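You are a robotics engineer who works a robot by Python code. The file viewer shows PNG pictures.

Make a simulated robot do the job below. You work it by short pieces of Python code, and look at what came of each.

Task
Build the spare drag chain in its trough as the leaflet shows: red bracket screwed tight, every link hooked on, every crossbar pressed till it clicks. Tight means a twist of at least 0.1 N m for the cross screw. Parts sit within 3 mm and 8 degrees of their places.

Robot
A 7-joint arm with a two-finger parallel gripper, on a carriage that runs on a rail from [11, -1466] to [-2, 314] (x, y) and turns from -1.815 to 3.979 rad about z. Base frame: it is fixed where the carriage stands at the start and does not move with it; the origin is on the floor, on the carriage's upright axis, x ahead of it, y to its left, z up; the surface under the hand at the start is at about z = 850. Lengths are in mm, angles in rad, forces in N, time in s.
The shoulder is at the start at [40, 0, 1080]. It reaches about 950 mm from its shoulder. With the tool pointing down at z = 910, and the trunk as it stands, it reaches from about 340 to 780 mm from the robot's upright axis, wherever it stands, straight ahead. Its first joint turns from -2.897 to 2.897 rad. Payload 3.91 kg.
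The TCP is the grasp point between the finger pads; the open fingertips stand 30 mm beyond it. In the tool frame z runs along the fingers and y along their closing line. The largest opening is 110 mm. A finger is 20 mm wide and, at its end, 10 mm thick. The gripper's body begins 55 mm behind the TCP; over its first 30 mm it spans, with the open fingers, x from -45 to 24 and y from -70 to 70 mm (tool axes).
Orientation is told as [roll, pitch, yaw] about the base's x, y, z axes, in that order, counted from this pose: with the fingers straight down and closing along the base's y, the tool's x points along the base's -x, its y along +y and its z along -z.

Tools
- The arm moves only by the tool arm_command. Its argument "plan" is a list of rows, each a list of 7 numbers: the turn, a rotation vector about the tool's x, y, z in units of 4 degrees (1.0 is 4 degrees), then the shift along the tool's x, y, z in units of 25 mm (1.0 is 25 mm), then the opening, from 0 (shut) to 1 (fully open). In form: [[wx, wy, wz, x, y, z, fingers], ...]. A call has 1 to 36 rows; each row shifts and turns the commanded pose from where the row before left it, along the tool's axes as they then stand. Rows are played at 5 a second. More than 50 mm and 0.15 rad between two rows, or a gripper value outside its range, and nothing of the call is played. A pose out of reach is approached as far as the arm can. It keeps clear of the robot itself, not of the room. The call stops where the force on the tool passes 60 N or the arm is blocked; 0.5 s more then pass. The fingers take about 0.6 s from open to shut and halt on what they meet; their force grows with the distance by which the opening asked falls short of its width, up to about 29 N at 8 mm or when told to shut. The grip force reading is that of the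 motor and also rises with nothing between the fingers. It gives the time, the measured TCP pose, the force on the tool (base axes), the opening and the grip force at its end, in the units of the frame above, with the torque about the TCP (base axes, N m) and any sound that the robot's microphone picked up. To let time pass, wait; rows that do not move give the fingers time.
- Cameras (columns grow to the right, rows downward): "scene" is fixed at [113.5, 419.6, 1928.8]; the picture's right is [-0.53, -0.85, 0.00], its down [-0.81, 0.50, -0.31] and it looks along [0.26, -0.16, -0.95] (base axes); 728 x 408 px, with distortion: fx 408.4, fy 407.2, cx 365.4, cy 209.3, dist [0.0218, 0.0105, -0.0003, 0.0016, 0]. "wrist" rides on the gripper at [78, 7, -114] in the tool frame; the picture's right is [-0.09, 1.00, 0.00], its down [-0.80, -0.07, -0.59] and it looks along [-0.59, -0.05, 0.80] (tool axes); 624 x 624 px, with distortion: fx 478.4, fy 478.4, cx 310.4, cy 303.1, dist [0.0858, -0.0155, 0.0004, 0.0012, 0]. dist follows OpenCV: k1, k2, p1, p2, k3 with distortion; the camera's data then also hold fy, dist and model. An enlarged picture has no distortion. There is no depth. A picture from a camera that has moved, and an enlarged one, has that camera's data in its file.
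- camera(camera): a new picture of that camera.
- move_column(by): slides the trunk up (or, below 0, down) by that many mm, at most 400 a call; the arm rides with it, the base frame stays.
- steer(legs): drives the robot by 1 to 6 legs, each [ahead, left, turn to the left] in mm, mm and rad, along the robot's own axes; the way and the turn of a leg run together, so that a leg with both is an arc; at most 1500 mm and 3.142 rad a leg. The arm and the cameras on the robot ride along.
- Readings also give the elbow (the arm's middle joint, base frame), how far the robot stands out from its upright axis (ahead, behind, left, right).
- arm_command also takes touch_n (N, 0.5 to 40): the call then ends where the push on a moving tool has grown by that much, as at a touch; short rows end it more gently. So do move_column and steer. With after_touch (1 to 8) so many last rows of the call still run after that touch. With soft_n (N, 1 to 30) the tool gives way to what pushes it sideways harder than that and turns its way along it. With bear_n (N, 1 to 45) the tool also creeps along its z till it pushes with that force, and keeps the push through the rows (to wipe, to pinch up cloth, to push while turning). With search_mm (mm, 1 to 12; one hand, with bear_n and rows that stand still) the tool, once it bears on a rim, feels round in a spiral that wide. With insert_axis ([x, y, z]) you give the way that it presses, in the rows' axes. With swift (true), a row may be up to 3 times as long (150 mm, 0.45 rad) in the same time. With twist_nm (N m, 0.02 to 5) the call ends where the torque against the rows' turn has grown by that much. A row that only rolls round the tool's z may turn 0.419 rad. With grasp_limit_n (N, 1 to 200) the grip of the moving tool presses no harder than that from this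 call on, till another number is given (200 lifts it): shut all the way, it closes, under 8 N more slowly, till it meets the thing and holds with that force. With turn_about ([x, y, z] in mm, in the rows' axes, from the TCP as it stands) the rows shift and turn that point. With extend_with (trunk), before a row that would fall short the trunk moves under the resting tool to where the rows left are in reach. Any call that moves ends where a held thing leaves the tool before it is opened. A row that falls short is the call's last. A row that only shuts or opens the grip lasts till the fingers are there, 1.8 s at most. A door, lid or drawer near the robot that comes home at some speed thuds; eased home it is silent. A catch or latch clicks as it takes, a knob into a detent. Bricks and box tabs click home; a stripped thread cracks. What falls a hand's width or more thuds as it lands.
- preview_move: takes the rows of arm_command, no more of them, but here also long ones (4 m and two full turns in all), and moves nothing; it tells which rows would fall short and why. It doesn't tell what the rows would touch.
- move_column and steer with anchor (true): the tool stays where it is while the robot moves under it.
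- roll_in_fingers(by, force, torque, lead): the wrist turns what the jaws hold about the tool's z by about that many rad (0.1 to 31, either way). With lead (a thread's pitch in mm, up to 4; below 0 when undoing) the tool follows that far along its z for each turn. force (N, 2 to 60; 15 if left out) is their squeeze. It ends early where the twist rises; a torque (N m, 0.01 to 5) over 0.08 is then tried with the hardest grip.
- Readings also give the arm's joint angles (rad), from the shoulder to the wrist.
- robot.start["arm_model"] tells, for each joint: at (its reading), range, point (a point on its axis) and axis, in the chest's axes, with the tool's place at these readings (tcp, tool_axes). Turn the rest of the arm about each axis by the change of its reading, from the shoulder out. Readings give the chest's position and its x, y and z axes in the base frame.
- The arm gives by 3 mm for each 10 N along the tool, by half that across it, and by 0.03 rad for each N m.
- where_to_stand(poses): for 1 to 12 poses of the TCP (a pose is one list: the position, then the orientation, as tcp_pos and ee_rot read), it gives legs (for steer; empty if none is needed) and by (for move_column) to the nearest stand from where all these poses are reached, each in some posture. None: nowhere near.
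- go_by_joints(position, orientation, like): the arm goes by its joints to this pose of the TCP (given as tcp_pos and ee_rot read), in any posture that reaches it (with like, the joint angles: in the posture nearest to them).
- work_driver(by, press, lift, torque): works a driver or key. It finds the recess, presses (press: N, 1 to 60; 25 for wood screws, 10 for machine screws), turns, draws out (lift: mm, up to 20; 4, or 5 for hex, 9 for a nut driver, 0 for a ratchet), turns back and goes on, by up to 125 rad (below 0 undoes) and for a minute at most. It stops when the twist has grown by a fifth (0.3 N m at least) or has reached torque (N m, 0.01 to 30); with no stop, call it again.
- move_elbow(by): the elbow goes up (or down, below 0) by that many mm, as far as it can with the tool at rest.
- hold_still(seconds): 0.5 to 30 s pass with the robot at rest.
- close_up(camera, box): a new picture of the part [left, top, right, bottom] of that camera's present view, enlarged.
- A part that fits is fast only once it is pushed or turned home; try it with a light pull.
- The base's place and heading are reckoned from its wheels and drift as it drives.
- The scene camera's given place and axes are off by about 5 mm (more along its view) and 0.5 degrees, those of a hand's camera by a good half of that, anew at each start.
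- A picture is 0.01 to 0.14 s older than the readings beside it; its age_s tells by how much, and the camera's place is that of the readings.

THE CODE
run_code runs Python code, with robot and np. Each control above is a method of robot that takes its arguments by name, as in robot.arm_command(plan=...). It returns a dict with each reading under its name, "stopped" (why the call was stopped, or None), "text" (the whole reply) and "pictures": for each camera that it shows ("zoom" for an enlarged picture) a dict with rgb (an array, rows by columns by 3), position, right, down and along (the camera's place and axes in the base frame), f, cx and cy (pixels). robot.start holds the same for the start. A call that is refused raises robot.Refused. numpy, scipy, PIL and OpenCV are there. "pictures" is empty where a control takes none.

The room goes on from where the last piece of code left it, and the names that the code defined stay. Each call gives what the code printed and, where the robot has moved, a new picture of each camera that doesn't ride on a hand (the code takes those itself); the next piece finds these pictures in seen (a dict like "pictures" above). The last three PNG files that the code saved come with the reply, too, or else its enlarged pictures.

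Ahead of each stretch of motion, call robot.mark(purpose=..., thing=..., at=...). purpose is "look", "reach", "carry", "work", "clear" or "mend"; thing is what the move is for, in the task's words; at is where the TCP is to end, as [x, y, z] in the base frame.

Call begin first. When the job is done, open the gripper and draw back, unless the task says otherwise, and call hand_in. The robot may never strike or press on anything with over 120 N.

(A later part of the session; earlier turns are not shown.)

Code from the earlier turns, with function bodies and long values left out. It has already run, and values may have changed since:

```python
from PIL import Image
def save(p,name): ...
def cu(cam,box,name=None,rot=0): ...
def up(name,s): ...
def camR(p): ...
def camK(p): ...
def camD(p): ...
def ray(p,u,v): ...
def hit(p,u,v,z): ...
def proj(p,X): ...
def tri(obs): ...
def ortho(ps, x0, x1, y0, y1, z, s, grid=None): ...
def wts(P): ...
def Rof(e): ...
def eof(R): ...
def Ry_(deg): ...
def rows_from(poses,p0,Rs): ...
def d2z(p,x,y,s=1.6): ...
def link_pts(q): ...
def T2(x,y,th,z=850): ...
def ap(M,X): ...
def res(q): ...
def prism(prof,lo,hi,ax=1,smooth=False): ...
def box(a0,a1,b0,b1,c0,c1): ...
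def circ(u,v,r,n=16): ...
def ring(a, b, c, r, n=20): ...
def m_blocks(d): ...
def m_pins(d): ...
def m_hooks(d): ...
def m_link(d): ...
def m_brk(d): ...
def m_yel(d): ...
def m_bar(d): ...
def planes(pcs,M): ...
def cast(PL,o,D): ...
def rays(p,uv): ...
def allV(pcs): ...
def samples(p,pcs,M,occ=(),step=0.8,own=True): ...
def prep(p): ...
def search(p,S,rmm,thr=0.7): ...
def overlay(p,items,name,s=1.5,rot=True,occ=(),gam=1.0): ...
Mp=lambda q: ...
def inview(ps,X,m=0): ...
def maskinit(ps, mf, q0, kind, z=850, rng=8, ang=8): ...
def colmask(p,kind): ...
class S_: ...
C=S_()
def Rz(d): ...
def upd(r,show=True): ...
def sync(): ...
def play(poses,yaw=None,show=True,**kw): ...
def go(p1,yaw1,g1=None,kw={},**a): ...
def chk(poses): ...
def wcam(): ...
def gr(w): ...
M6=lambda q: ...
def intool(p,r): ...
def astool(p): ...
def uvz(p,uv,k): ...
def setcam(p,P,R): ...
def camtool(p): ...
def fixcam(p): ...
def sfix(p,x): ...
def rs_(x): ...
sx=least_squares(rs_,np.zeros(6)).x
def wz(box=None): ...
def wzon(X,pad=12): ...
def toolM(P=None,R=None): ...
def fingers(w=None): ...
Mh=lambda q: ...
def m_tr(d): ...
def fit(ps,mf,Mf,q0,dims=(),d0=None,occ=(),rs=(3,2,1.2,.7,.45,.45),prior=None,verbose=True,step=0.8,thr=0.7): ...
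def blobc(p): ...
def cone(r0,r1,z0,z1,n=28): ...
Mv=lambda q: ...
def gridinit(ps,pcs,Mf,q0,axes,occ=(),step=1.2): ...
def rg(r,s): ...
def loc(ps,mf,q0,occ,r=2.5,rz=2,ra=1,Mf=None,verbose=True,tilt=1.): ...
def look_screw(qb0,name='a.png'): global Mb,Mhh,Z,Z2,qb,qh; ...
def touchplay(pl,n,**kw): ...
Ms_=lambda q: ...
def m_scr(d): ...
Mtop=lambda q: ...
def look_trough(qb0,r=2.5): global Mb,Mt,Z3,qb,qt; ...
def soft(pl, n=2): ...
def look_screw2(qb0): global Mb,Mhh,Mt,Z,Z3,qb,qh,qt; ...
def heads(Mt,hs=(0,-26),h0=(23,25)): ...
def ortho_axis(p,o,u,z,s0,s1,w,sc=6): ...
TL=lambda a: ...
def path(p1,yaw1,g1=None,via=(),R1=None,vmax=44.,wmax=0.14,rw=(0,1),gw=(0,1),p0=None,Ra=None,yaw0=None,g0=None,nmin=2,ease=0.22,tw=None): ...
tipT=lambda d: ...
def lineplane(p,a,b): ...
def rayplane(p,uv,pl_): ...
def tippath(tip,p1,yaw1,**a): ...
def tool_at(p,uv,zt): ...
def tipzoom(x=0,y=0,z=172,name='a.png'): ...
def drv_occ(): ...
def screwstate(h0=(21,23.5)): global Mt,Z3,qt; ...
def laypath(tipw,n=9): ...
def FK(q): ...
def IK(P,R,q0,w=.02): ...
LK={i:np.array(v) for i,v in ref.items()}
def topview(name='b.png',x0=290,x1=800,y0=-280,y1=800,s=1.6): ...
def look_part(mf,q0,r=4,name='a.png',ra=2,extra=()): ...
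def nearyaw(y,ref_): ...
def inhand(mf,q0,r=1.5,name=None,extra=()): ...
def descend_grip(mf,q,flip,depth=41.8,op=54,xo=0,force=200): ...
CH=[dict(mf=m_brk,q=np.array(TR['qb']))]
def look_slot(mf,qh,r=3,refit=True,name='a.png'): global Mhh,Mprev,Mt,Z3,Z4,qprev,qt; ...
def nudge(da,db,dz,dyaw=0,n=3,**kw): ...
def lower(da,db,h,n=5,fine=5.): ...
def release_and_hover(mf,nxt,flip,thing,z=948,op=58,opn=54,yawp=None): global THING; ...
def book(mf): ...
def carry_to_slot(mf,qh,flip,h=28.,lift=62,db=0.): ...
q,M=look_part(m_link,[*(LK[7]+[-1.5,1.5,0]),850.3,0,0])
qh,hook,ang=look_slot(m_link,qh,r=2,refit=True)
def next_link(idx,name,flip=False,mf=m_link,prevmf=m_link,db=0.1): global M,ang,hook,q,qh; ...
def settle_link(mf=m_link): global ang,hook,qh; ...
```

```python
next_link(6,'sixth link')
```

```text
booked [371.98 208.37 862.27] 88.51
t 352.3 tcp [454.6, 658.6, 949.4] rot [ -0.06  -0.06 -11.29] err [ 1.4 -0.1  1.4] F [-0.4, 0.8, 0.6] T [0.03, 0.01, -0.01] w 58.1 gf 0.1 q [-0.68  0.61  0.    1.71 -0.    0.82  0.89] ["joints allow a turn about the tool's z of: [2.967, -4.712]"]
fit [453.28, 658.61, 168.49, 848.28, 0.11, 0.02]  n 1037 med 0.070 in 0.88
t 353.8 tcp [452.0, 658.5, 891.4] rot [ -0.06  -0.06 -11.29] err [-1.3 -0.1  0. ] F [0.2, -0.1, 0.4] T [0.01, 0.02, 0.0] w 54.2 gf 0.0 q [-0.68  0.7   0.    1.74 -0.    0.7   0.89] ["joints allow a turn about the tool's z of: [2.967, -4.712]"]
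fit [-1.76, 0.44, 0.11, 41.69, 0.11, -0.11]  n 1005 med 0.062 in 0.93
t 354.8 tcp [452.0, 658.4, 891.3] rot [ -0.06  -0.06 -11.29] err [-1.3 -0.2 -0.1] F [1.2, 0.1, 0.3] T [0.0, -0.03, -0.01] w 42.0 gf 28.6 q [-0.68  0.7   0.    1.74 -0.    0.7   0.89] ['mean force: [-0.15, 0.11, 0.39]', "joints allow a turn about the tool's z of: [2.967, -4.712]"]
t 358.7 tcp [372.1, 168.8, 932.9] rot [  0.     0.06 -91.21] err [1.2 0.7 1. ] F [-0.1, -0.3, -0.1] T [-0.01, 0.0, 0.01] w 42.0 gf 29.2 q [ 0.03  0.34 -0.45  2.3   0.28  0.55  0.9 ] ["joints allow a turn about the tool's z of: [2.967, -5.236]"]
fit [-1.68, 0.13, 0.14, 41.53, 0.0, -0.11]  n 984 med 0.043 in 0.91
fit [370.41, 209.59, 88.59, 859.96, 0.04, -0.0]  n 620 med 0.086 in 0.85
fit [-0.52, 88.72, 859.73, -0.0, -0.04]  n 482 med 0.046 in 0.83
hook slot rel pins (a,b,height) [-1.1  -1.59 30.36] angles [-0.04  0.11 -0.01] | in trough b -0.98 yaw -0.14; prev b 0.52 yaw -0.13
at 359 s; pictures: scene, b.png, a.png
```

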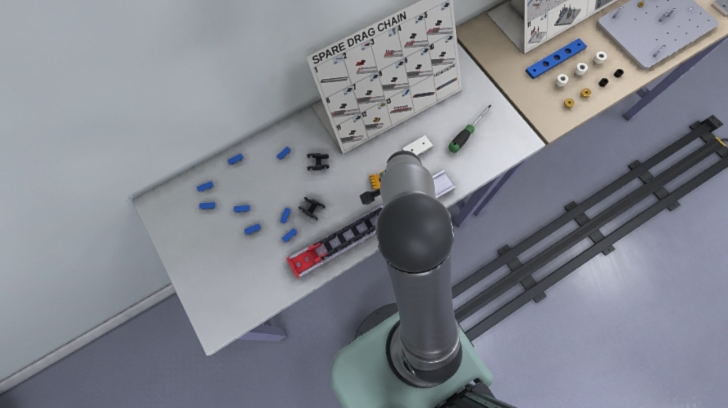

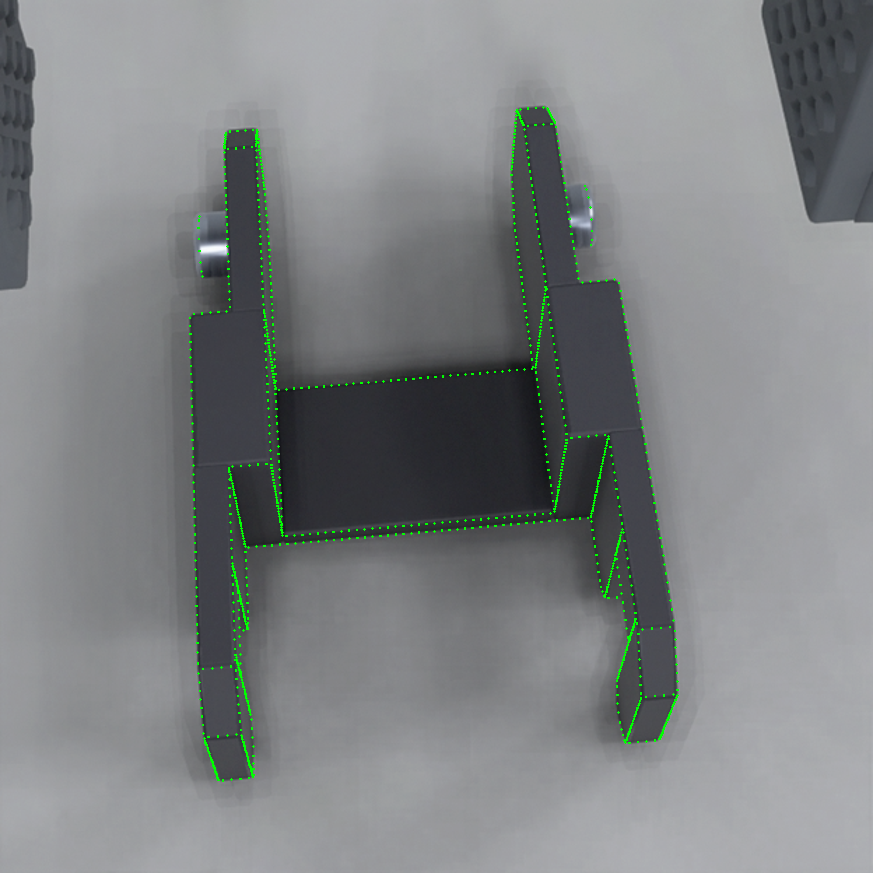

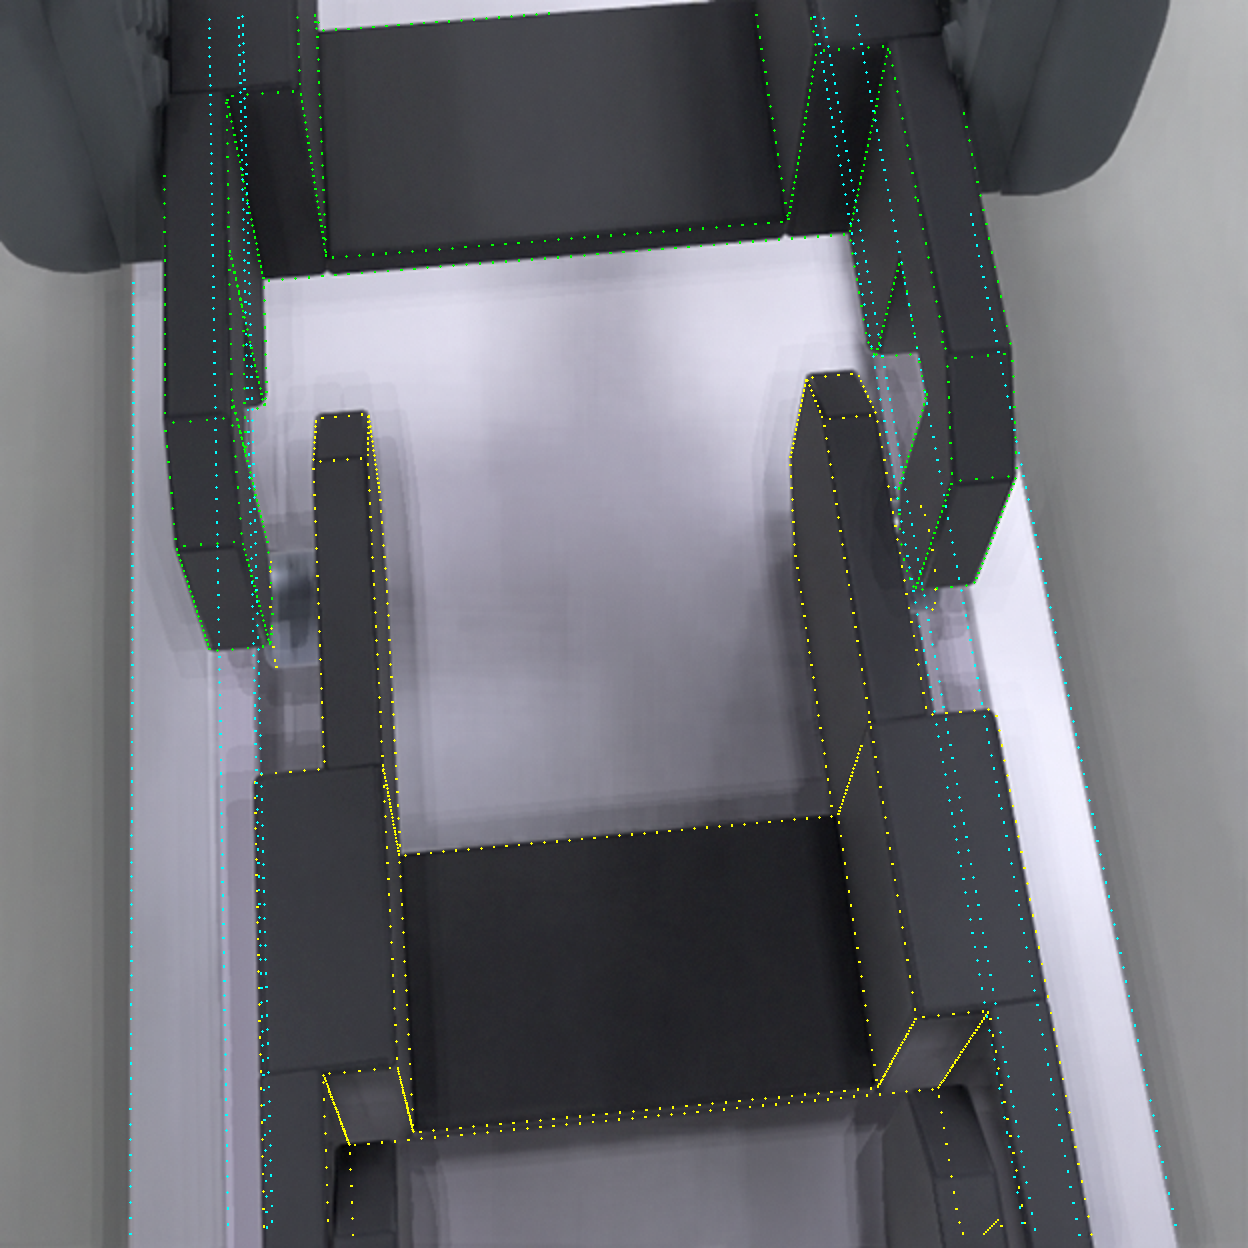

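```python
settle_link()
```

```text
t 359.4 tcp [370.3, 169.7, 929.1] rot [  0.     0.06 -91.21] err [0.7 1.  1.3] F [0.1, -0.3, -0.5] T [-0.01, 0.01, -0.03] w 42.0 gf 29.1 q [ 0.03  0.35 -0.44  2.31  0.29  0.53  0.9 ] ["joints allow a turn about the tool's z of: [2.967, -5.236]"]
fit [370.79, 209.1, 88.64, 859.9, 0.04, 0.0]  n 679 med 0.080 in 0.86
fit [-0.52, 88.78, 859.66, -0.0, -0.05]  n 495 med 0.053 in 0.82
hook slot rel pins (a,b,height) [-0.07  0.08 26.36] angles [-0.04  0.11 -0.06] | in trough b 0.71 yaw -0.20; prev b 0.52 yaw -0.14
t 362.3 tcp [369.0, 169.2, 903.0] rot [  0.     0.06 -91.21] err [-0.6  0.4  6. ] F [0.4, 0.4, -0.2] T [0.01, -0.02, 0.0] w 42.0 gf 29.5 q [ 0.08  0.41 -0.39  2.32  0.35  0.46  0.84] ["joints allow a turn about the tool's z of: [2.967, -5.236]", "stopped in row 12: the force on the tool changed by as much as was asked; the commanded pose now lies on the row's line, as far along as the tool got"]
STOPPED stopped in row 12: the force on the tool changed by as much as was asked; the commanded pose now lies on the row's line, as far along as the tool got
went down 24.8 of 26.4
fit [-1.64, 0.17, 0.15, 41.45, -0.13, -0.05]  n 794 med 0.072 in 0.88
fit [370.59, 208.95, 88.57, 861.36, 0.03, -0.01]  n 639 med 0.083 in 0.87
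fit [-0.87, 88.74, 861.01, -0.0, -0.05]  n 429 med 0.041 in 0.82
hook slot rel pins (a,b,height) [ 0.14 -0.18  0.18] angles [-0.16  0.06 -0.  ] | in trough b 0.81 yaw -0.17; prev b 0.87 yaw -0.17
at 362 s; pictures: scene, b.png, a.png
```

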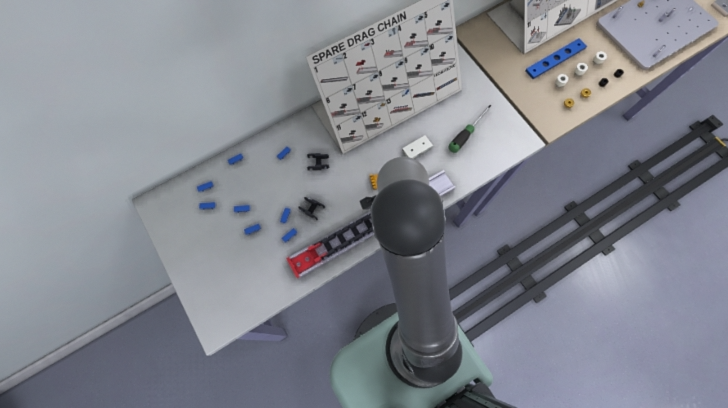

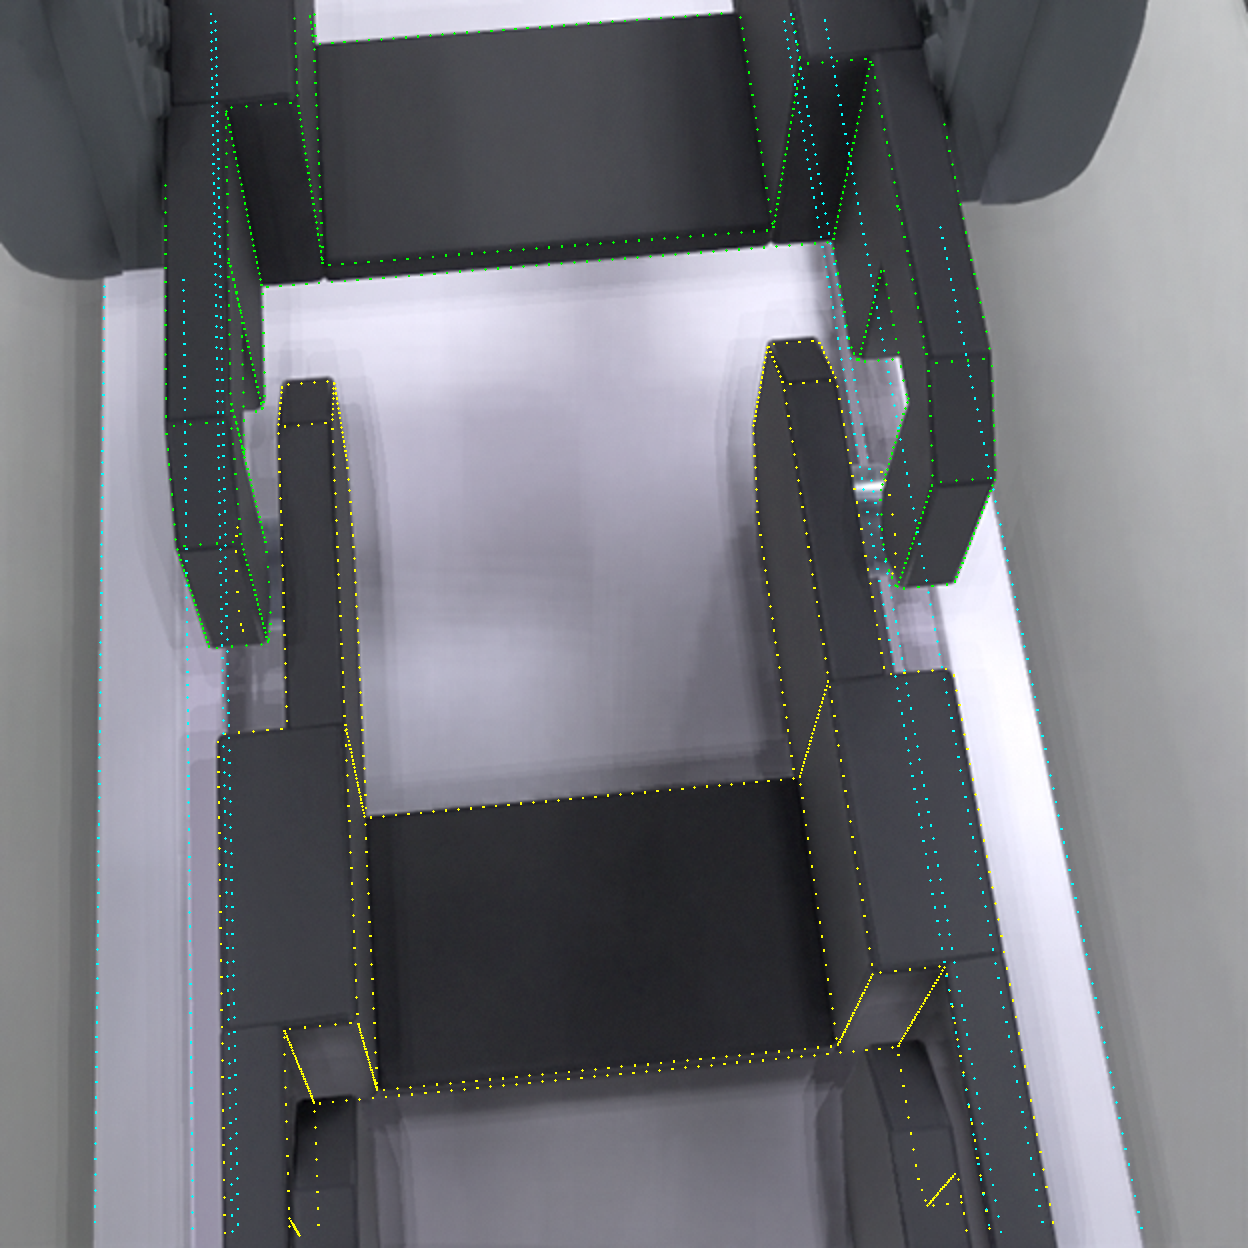

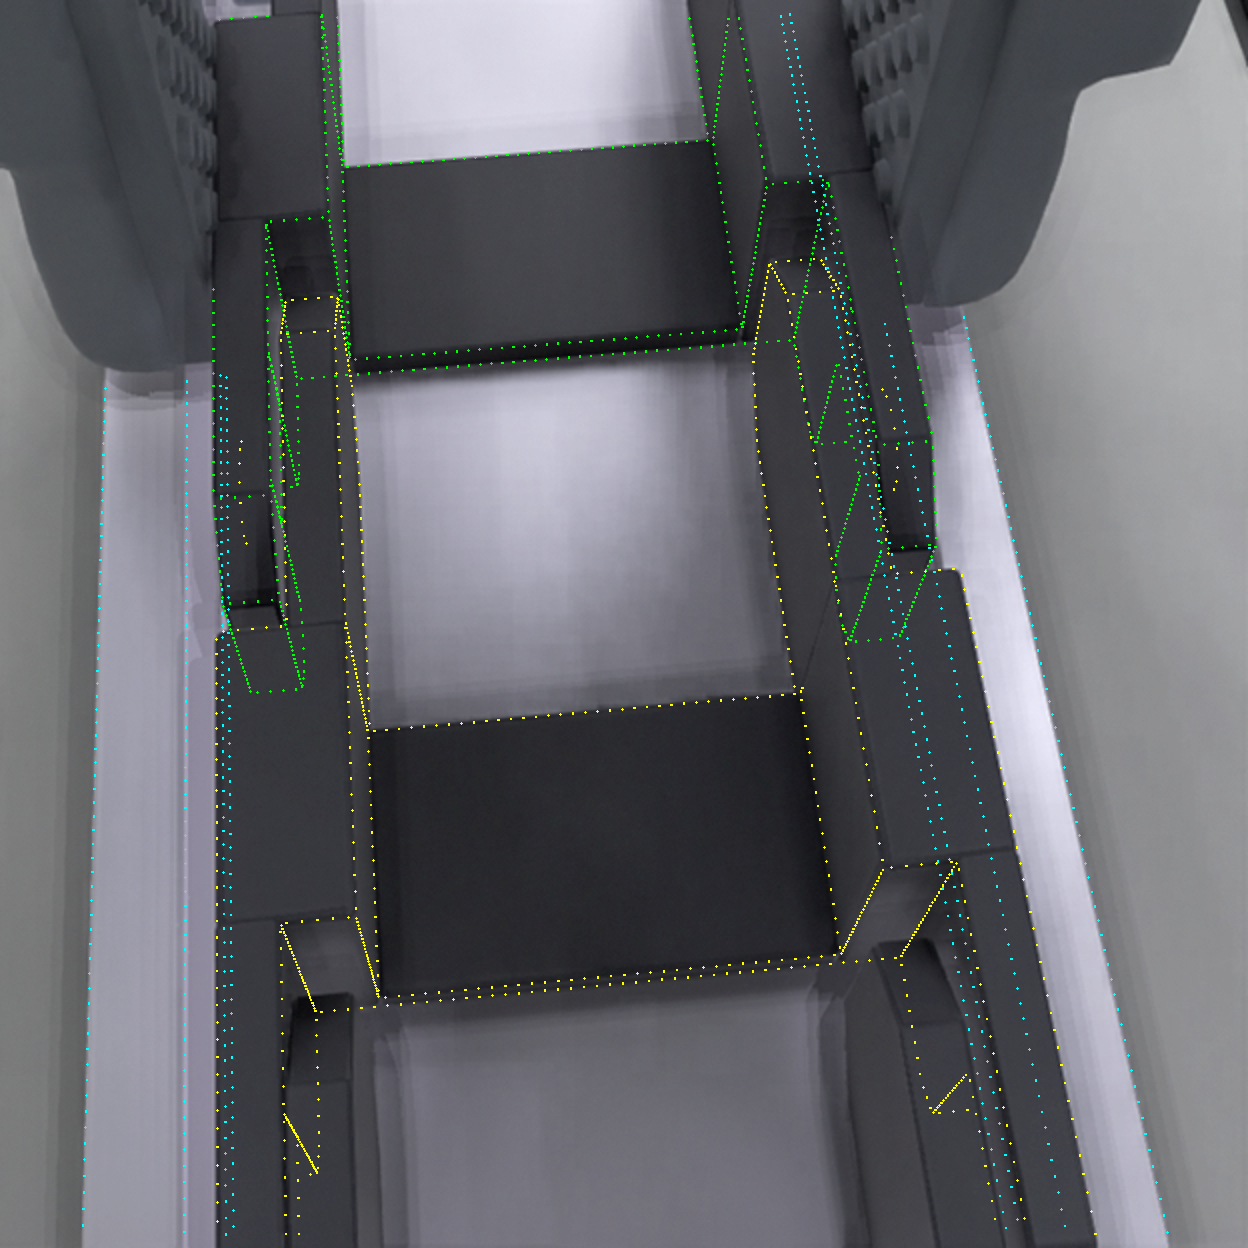

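```python
TYAW=88.75
next_link(2,'seventh link',db=0.3)
```

```text
booked [369.73 167.1  861.55] 88.57
t 367.7 tcp [497.3, 363.0, 947.3] rot [ 0.11  0.23 29.56] err [-0.1  2.6 -0.7] F [-0.5, 0.3, -0.1] T [-0.01, -0.01, -0.02] w 58.0 gf 0.0 q [-0.04  0.46  0.06  1.99 -0.04  0.7  -0.39] ["joints allow a turn about the tool's z of: [4.363, -3.491]"]
fit [498.86, 358.41, 209.7, 850.89, 0.32, 0.23]  n 1062 med 0.072 in 0.87
t 369.2 tcp [498.6, 358.1, 892.8] rot [ 0.11  0.23 29.56] err [-0.3 -0.3  0.1] F [0.1, -0.7, -0.1] T [0.02, 0.0, 0.01] w 54.5 gf 0.0 q [-0.04  0.57  0.05  2.   -0.04  0.58 -0.39] ["joints allow a turn about the tool's z of: [4.363, -3.491]"]
fit [-0.26, 1.35, -0.03, 43.02, 0.34, -0.33]  n 1041 med 0.050 in 0.95
t 370.2 tcp [498.5, 358.2, 892.7] rot [ 0.11  0.23 29.56] err [-0.4 -0.2  0. ] F [0.4, -0.2, -1.1] T [-0.04, 0.0, -0.01] w 42.1 gf 29.0 q [-0.04  0.57  0.05  2.   -0.04  0.57 -0.39] ['mean force: [0.05, -0.26, 0.25]', "joints allow a turn about the tool's z of: [4.363, -3.491]"]
t 374.8 tcp [369.3, 126.2, 933.8] rot [  0.17  -0.23 -91.04] err [0.8 0.8 0.6] F [-0.1, 1.0, -0.5] T [0.0, 0.02, 0.0] w 42.1 gf 28.9 q [ 0.12  0.38 -0.47  2.26  0.31  0.56  0.77] ["joints allow a turn about the tool's z of: [2.967, -5.061]"]
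fit [-0.29, 0.06, -0.04, 42.83, 0.29, -0.37]  n 989 med 0.047 in 0.92
fit [370.16, 167.4, 88.45, 861.85, 0.06, -0.01]  n 658 med 0.092 in 0.88
fit [-0.86, 88.55, 861.58, -0.0, -0.14]  n 545 med 0.057 in 0.74
hook slot rel pins (a,b,height) [-0.34  0.64 28.41] angles [0.24 0.38 0.31] | in trough b 1.43 yaw 0.21; prev b 0.86 yaw -0.10
at 375 s; pictures: scene, b.png, a.png
```

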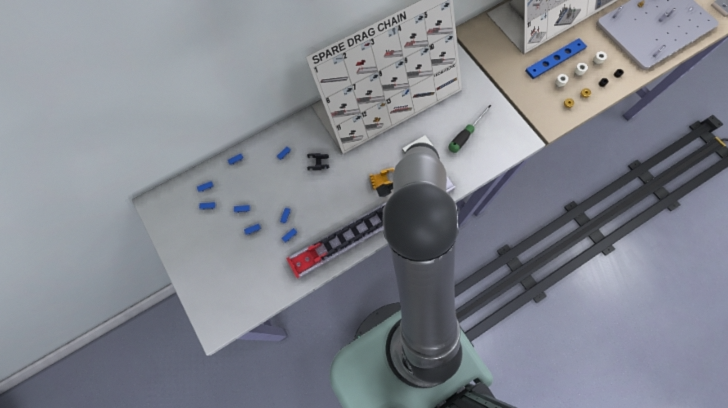

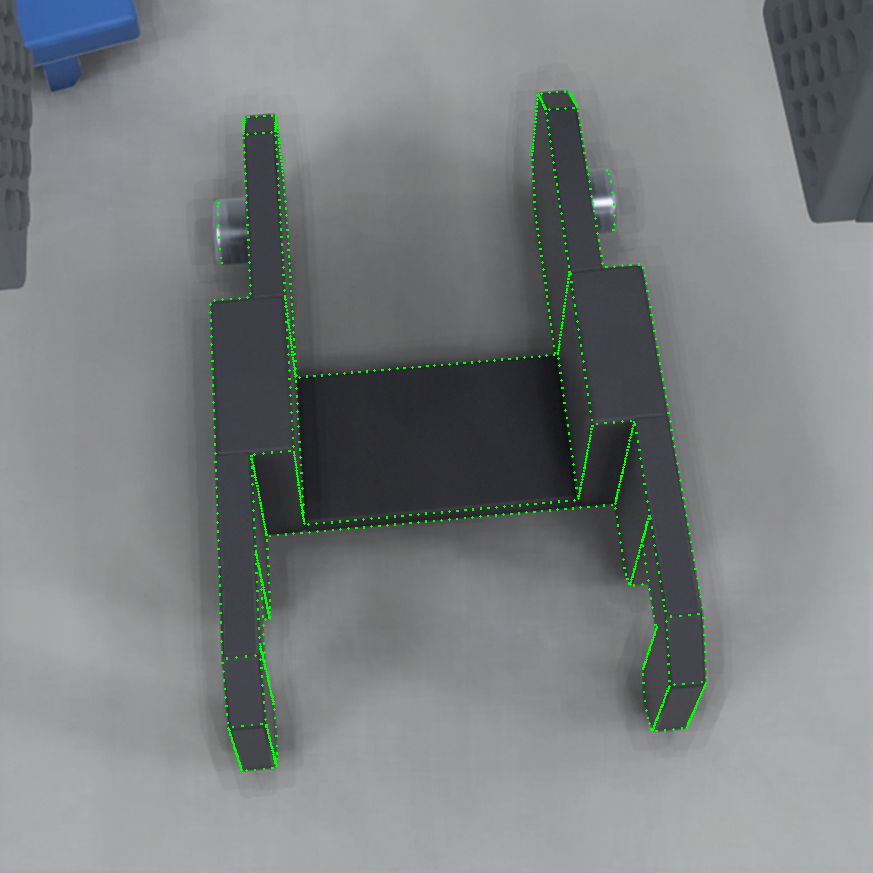

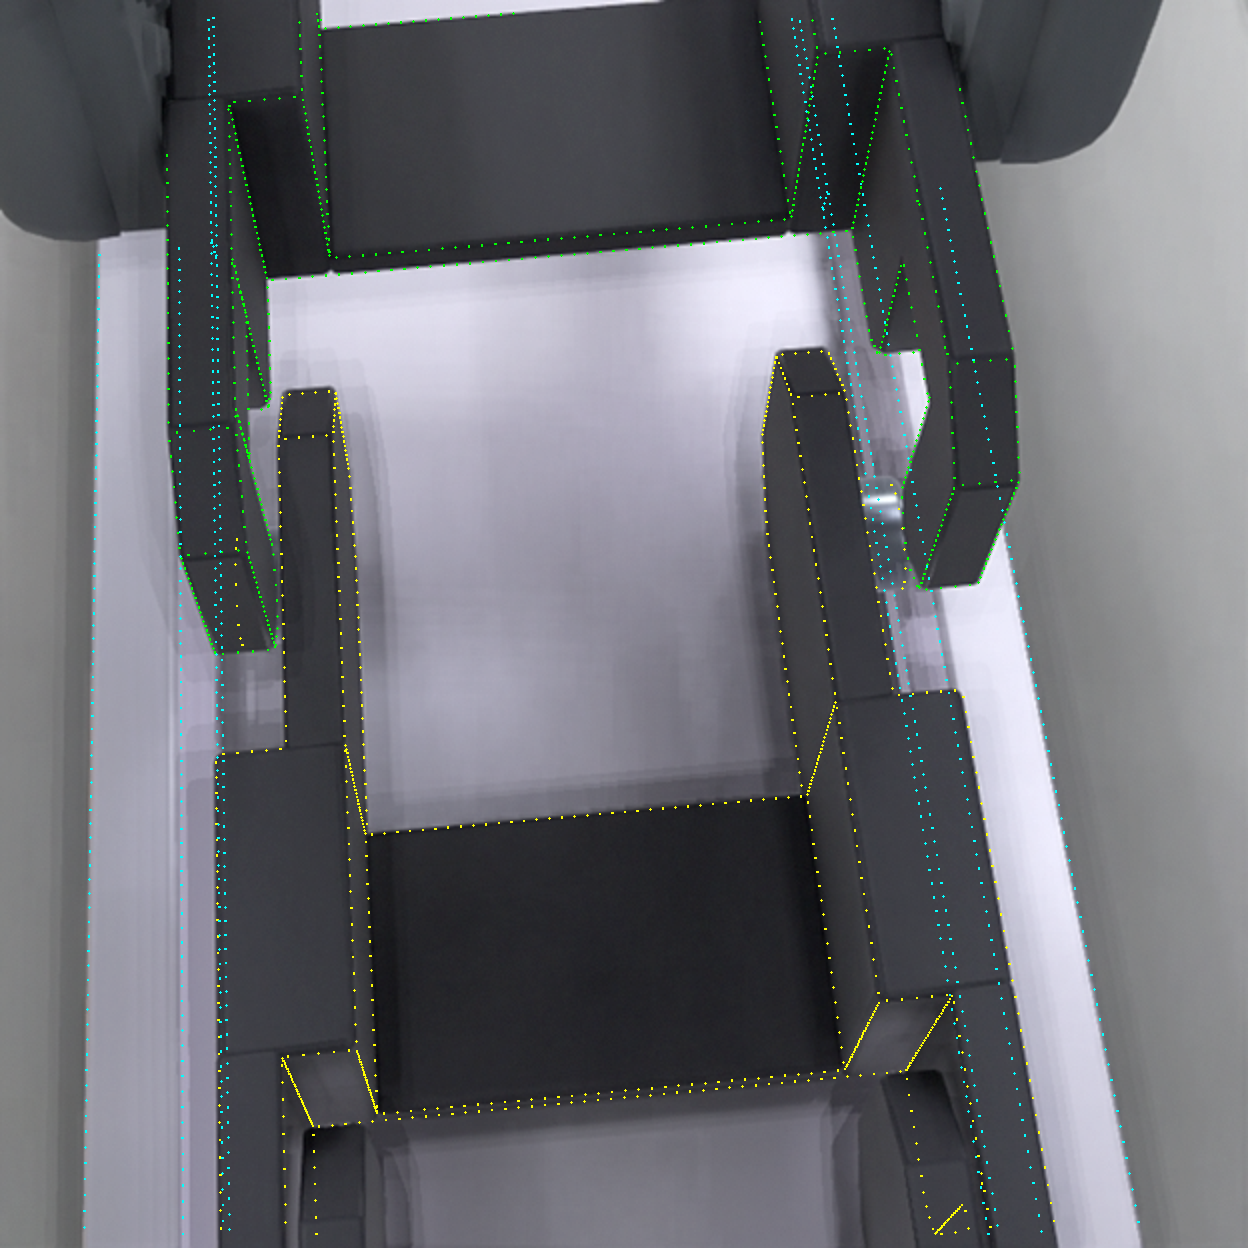

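```python
nudge(0.1,-0.55,-2.0)
qh,hook,ang=look_slot(m_link,qh,r=2,refit=False,name=None)
if abs(hook[1])<=.6 and abs(hook[0])<=1.3:
    lower(-.3*hook[0],-.4*(hook[1]+.2),hook[2])
    qh,hook,ang=look_slot(m_link,qh,r=2,refit=True)
```

```text
t 375.5 tcp [367.5, 125.1, 931.8] rot [  0.17  -0.11 -91.04] err [-1.5 -0.4  0.6] F [0.1, -0.2, -0.7] T [0.02, 0.01, 0.01] w 42.1 gf 28.4 q [ 0.12  0.38 -0.47  2.26  0.32  0.56  0.77] ["joints allow a turn about the tool's z of: [2.967, -5.061]"]
fit [370.78, 167.47, 88.48, 860.9, 0.06, -0.01]  n 661 med 0.096 in 0.89
fit [-0.86, 88.56, 860.65, -0.0, -0.13]  n 544 med 0.048 in 0.75
hook slot rel pins (a,b,height) [-0.33  0.72 27.35] angles [0.24 0.38 0.28] | in trough b 1.51 yaw 0.19; prev b 0.86 yaw -0.09
at 376 s; pictures: scene, 539_zoom.png, 540_zoom.png
```

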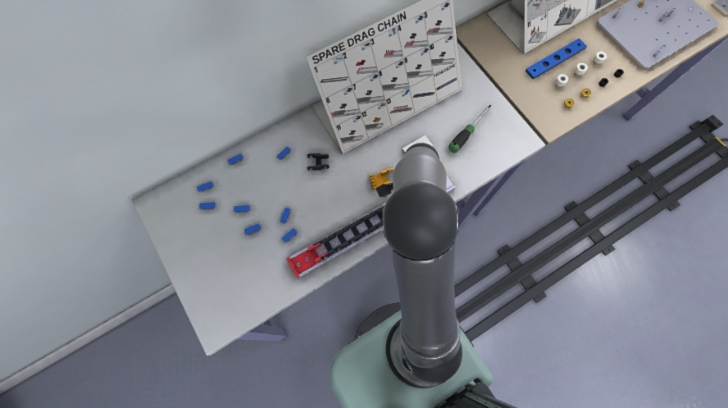

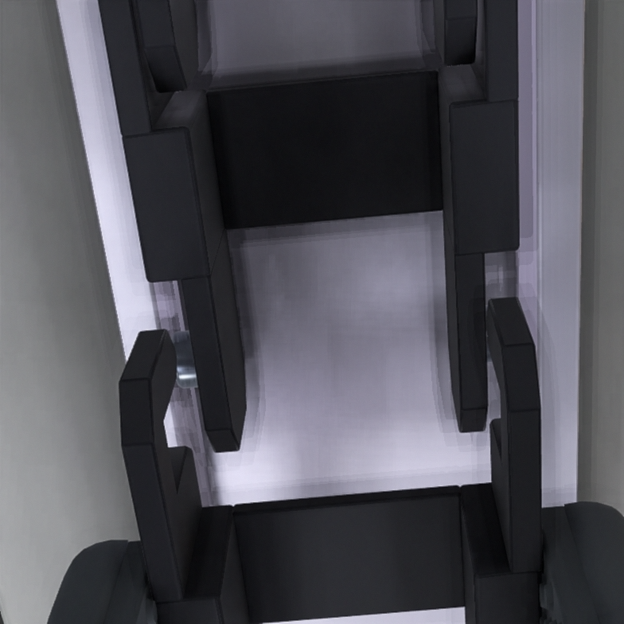

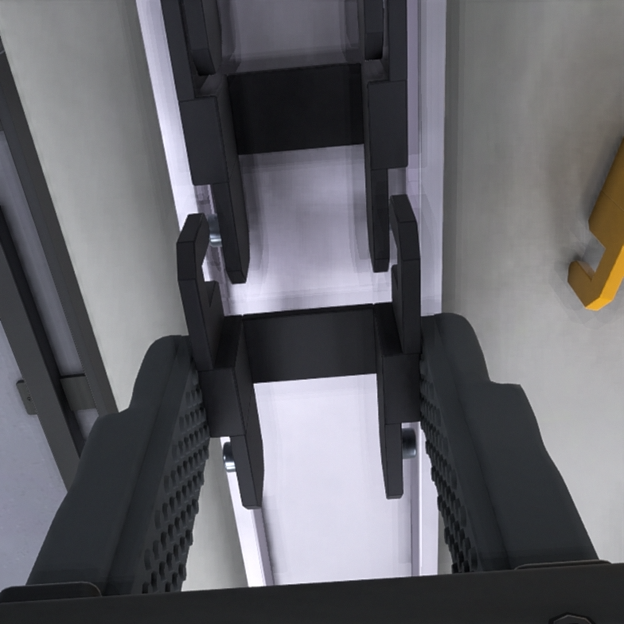

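```python
nudge(0.,-0.5,-1.2)
qh,hook,ang=look_slot(m_link,qh,r=2,refit=False,name='b.png')
if abs(hook[1])<=.6 and abs(hook[0])<=1.3:
    lower(-.3*hook[0],-.4*(hook[1]+.2),hook[2])
    qh,hook,ang=look_slot(m_link,qh,r=2,refit=True)
```

```text
t 376.4 tcp [368.8, 125.5, 929.6] rot [  0.17  -0.23 -91.04] err [-0.7  0.  -0.4] F [0.6, 0.4, 0.1] T [0.01, 0.01, 0.02] w 42.1 gf 29.2 q [ 0.12  0.39 -0.46  2.26  0.32  0.56  0.77] ["joints allow a turn about the tool's z of: [2.967, -5.061]"]
fit [370.38, 166.79, 88.46, 861.75, 0.07, -0.0]  n 674 med 0.094 in 0.89
fit [-0.85, 88.57, 861.43, -0.0, -0.14]  n 504 med 0.050 in 0.81
hook slot rel pins (a,b,height) [ 0.36 -0.17 25.31] angles [0.23 0.37 0.3 ] | in trough b 0.62 yaw 0.19; prev b 0.85 yaw -0.11
t 379.2 tcp [369.7, 125.5, 903.3] rot [  0.17  -0.11 -91.04] err [0.2 0.2 3.1] F [0.4, -0.7, 0.9] T [-0.01, -0.02, -0.04] w 42.1 gf 29.2 q [ 0.16  0.44 -0.42  2.26  0.38  0.49  0.72] ["joints allow a turn about the tool's z of: [2.967, -5.061]", "stopped in row 11: the force on the tool changed by as much as was asked; the commanded pose now lies on the row's line, as far along as the tool got"]
STOPPED stopped in row 11: the force on the tool changed by as much as was asked; the commanded pose now lies on the row's line, as far along as the tool got
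went down 26.7 of 25.3
fit [-0.21, 0.08, -0.02, 42.69, 0.09, -0.4]  n 773 med 0.069 in 0.88
fit [370.33, 167.02, 88.56, 860.3, 0.06, -0.0]  n 619 med 0.081 in 0.91
fit [-0.75, 88.56, 859.94, -0.0, -0.11]  n 439 med 0.042 in 0.85
hook slot rel pins (a,b,height) [ 0.1  -0.25  0.17] angles [0.03 0.4  0.18] | in trough b 0.43 yaw 0.17; prev b 0.75 yaw -0.01
at 379 s; pictures: scene, b.png, a.png
```

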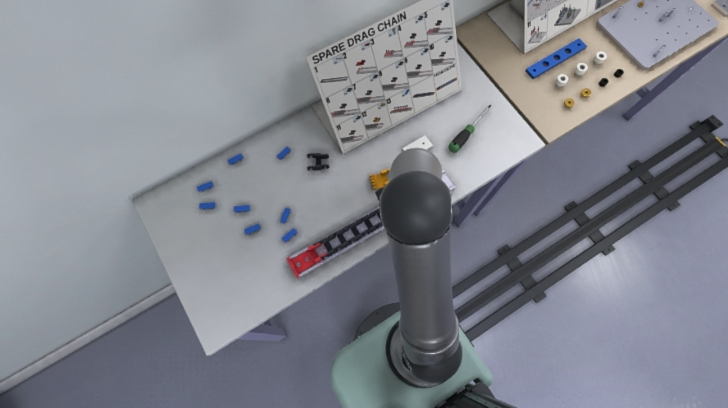

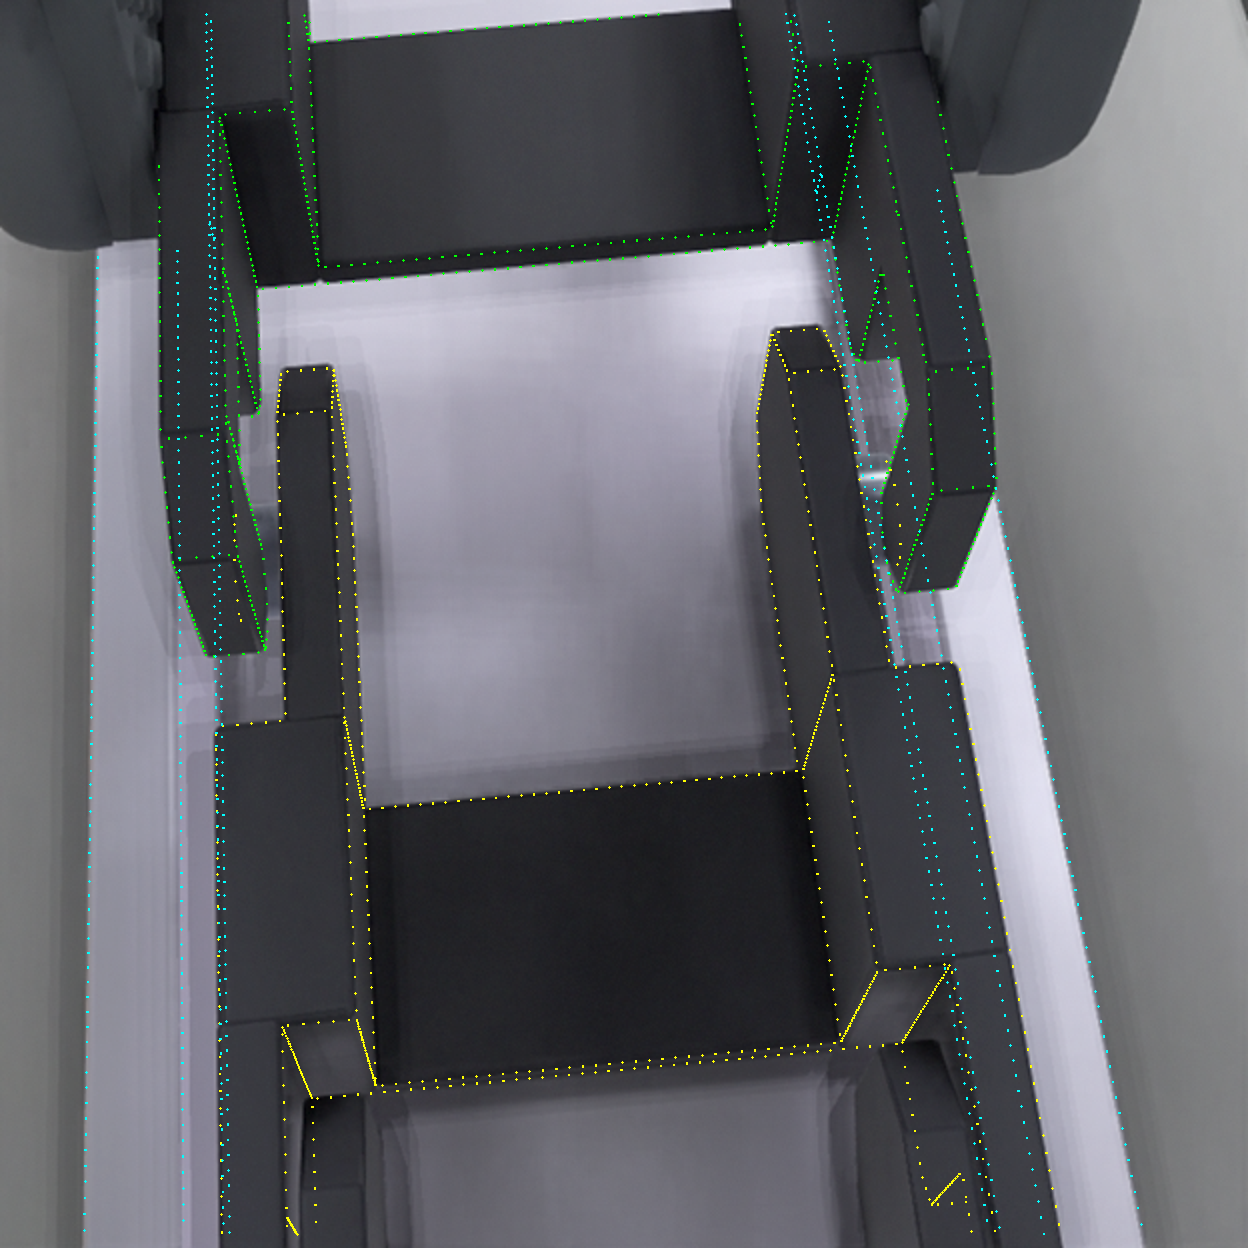

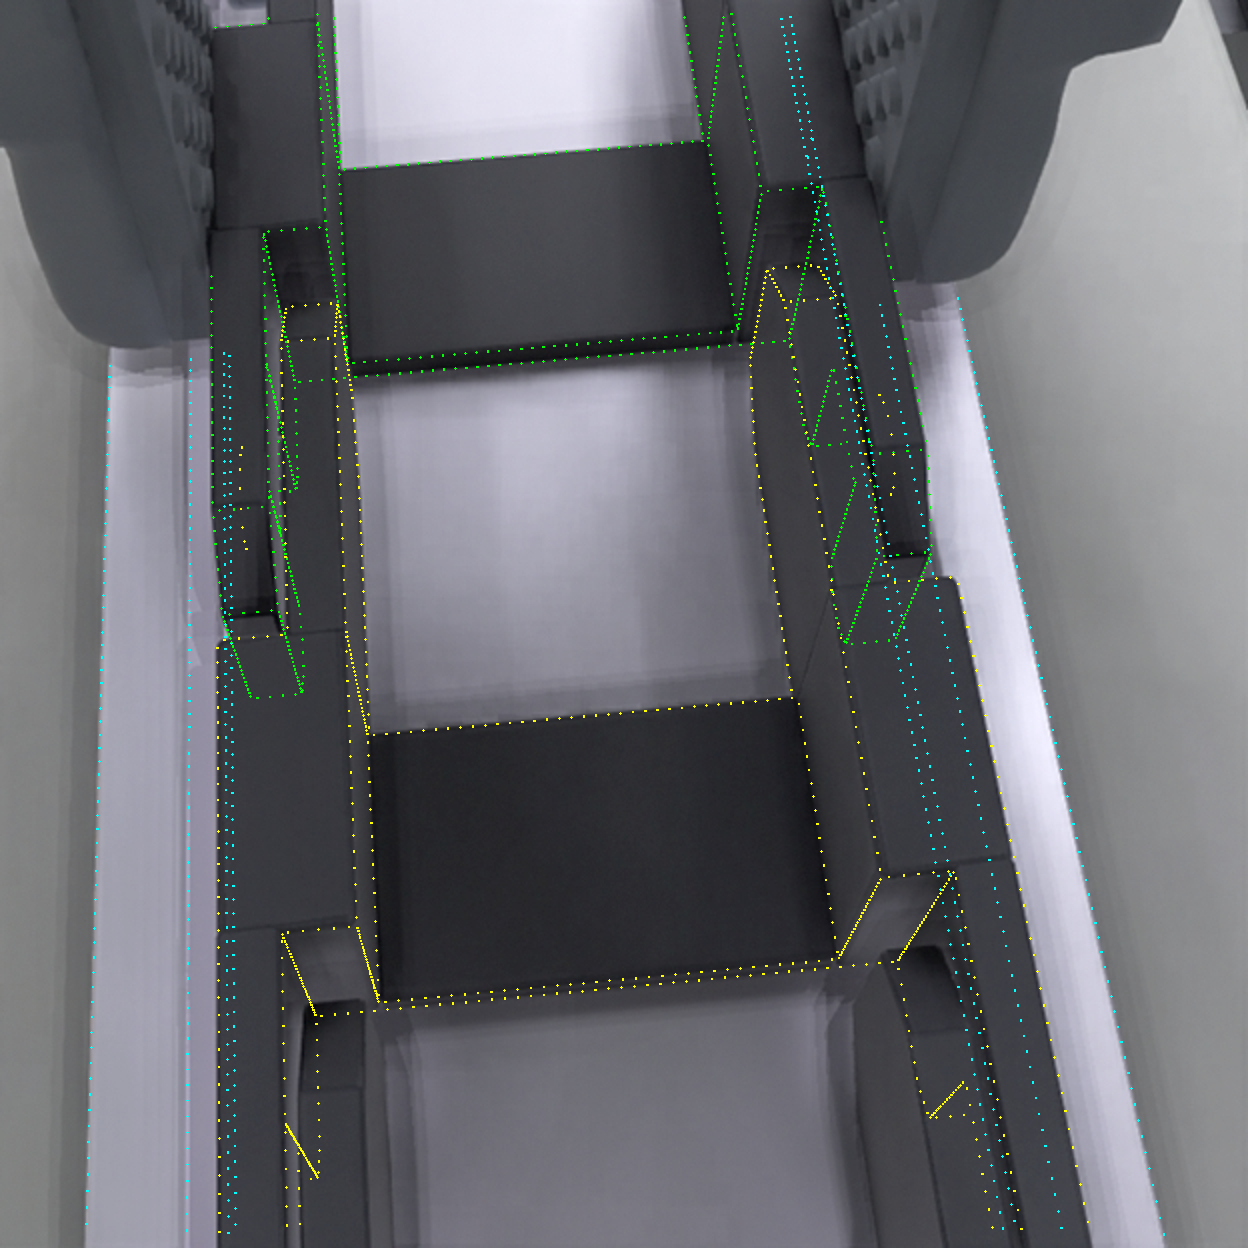

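```python
Sn=sfix(robot.camera(camera='scene')['pictures']['scene'],sx)
Z=sfix(cu('scene',[270,45,430,195]),sx)
Image.fromarray(np.asarray(Z['rgb'])).save('a.png');print(Z['rgb'].shape)
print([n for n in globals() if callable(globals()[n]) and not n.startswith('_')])
for P in [(598,200,850),(700,200,1146),(750,200,850),(609,274,873)]:
    print(P,proj(Z,np.array([P],float)).round())
```

```text
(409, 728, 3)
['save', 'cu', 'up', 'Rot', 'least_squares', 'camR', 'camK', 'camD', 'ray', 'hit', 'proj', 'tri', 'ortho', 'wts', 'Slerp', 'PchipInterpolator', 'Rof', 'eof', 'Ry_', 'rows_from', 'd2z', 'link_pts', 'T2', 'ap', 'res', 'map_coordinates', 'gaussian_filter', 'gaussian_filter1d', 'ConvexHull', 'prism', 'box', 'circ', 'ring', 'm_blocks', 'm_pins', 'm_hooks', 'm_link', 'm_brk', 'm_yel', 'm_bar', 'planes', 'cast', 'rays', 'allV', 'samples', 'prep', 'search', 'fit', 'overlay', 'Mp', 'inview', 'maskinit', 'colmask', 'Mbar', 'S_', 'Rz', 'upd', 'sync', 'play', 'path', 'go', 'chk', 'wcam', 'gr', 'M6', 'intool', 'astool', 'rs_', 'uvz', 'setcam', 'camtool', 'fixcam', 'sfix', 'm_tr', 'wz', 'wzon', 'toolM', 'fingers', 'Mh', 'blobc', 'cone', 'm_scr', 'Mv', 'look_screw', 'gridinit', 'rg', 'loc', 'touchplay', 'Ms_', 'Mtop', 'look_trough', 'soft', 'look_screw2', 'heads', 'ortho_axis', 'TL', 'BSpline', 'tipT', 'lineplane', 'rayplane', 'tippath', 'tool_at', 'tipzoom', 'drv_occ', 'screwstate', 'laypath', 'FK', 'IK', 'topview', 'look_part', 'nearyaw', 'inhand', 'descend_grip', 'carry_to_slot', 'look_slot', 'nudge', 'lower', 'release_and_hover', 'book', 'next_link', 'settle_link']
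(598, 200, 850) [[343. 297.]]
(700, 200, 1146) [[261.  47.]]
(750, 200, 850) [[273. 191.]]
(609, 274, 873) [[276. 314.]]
at 379 s; pictures: a.png
```

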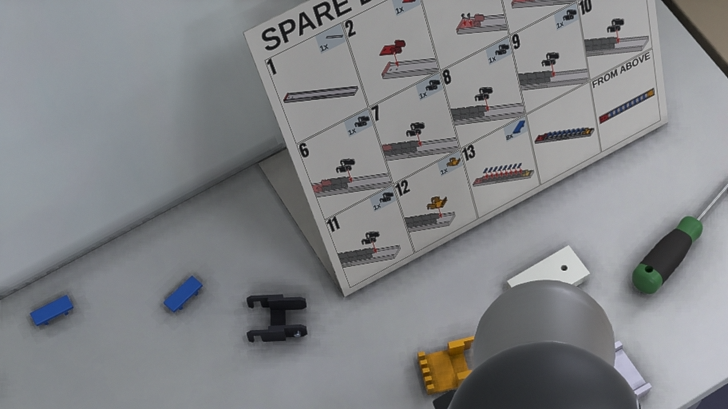

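```python
TYAW=88.65
next_link(1,'eighth link',flip=True,db=-0.2)
```

```text
booked [369.6  125.13 860.61] 88.74
t 385.6 tcp [607.4, 275.5, 948.7] rot [-0.06  0.17 60.96] err [-0.2  0.1  0.7] F [0.5, 0.2, -0.7] T [-0.03, -0.01, 0.0] w 57.6 gf 0.0 q [ 0.19  0.69  0.17  1.57 -0.14  0.89 -1.04] ["joints allow a turn about the tool's z of: [4.887, -2.618]"]
fit [609.9, 274.97, 61.1, 848.16, -0.18, -0.27]  n 1069 med 0.064 in 0.89
t 387.3 tcp [610.7, 276.4, 892.1] rot [-0.06  0.17 60.96] err [0.8 1.4 0.7] F [0.0, -0.2, -0.3] T [0.01, 0.0, 0.01] w 54.4 gf 0.1 q [ 0.18  0.78  0.15  1.58 -0.16  0.79 -1.02] ["joints allow a turn about the tool's z of: [4.887, -2.618]"]
fit [0.95, 0.55, 179.98, 42.71, -0.16, 0.46]  n 1024 med 0.051 in 0.95
t 388.2 tcp [610.7, 276.5, 892.0] rot [-0.06  0.17 60.96] err [0.8 1.5 0.6] F [0.7, -1.3, -0.4] T [0.01, 0.02, -0.04] w 42.0 gf 28.7 q [ 0.18  0.78  0.15  1.58 -0.16  0.79 -1.02] ['mean force: [-0.03, -0.12, -0.05]', "joints allow a turn about the tool's z of: [4.887, -2.618]"]
t 390.9 tcp [367.2, 84.6, 935.8] rot [-0.11 -0.11 88.29] err [-1.7  0.5  2.9] F [0.5, 0.2, -0.6] T [0.0, -0.01, 0.03] w 42.0 gf 29.1 q [ 0.84  0.39  0.25  2.18 -0.17  0.59 -2.  ] ["joints allow a turn about the tool's z of: [6.109, -1.92]"]
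fit [0.99, 0.09, 179.96, 42.67, -0.08, 0.41]  n 933 med 0.040 in 0.93
fit [369.97, 125.74, 89.23, 859.2, 0.0, -0.01]  n 518 med 0.056 in 0.91
fit [-0.54, 89.06, 859.13, 0.0, -0.1]  n 528 med 0.043 in 0.70
hook slot rel pins (a,b,height) [-0.65  0.45 31.19] angles [-0.09 -0.4  -0.56] | in trough b 1.06 yaw -0.40; prev b 0.54 yaw 0.17
at 391 s; pictures: scene, b.png, a.png
```

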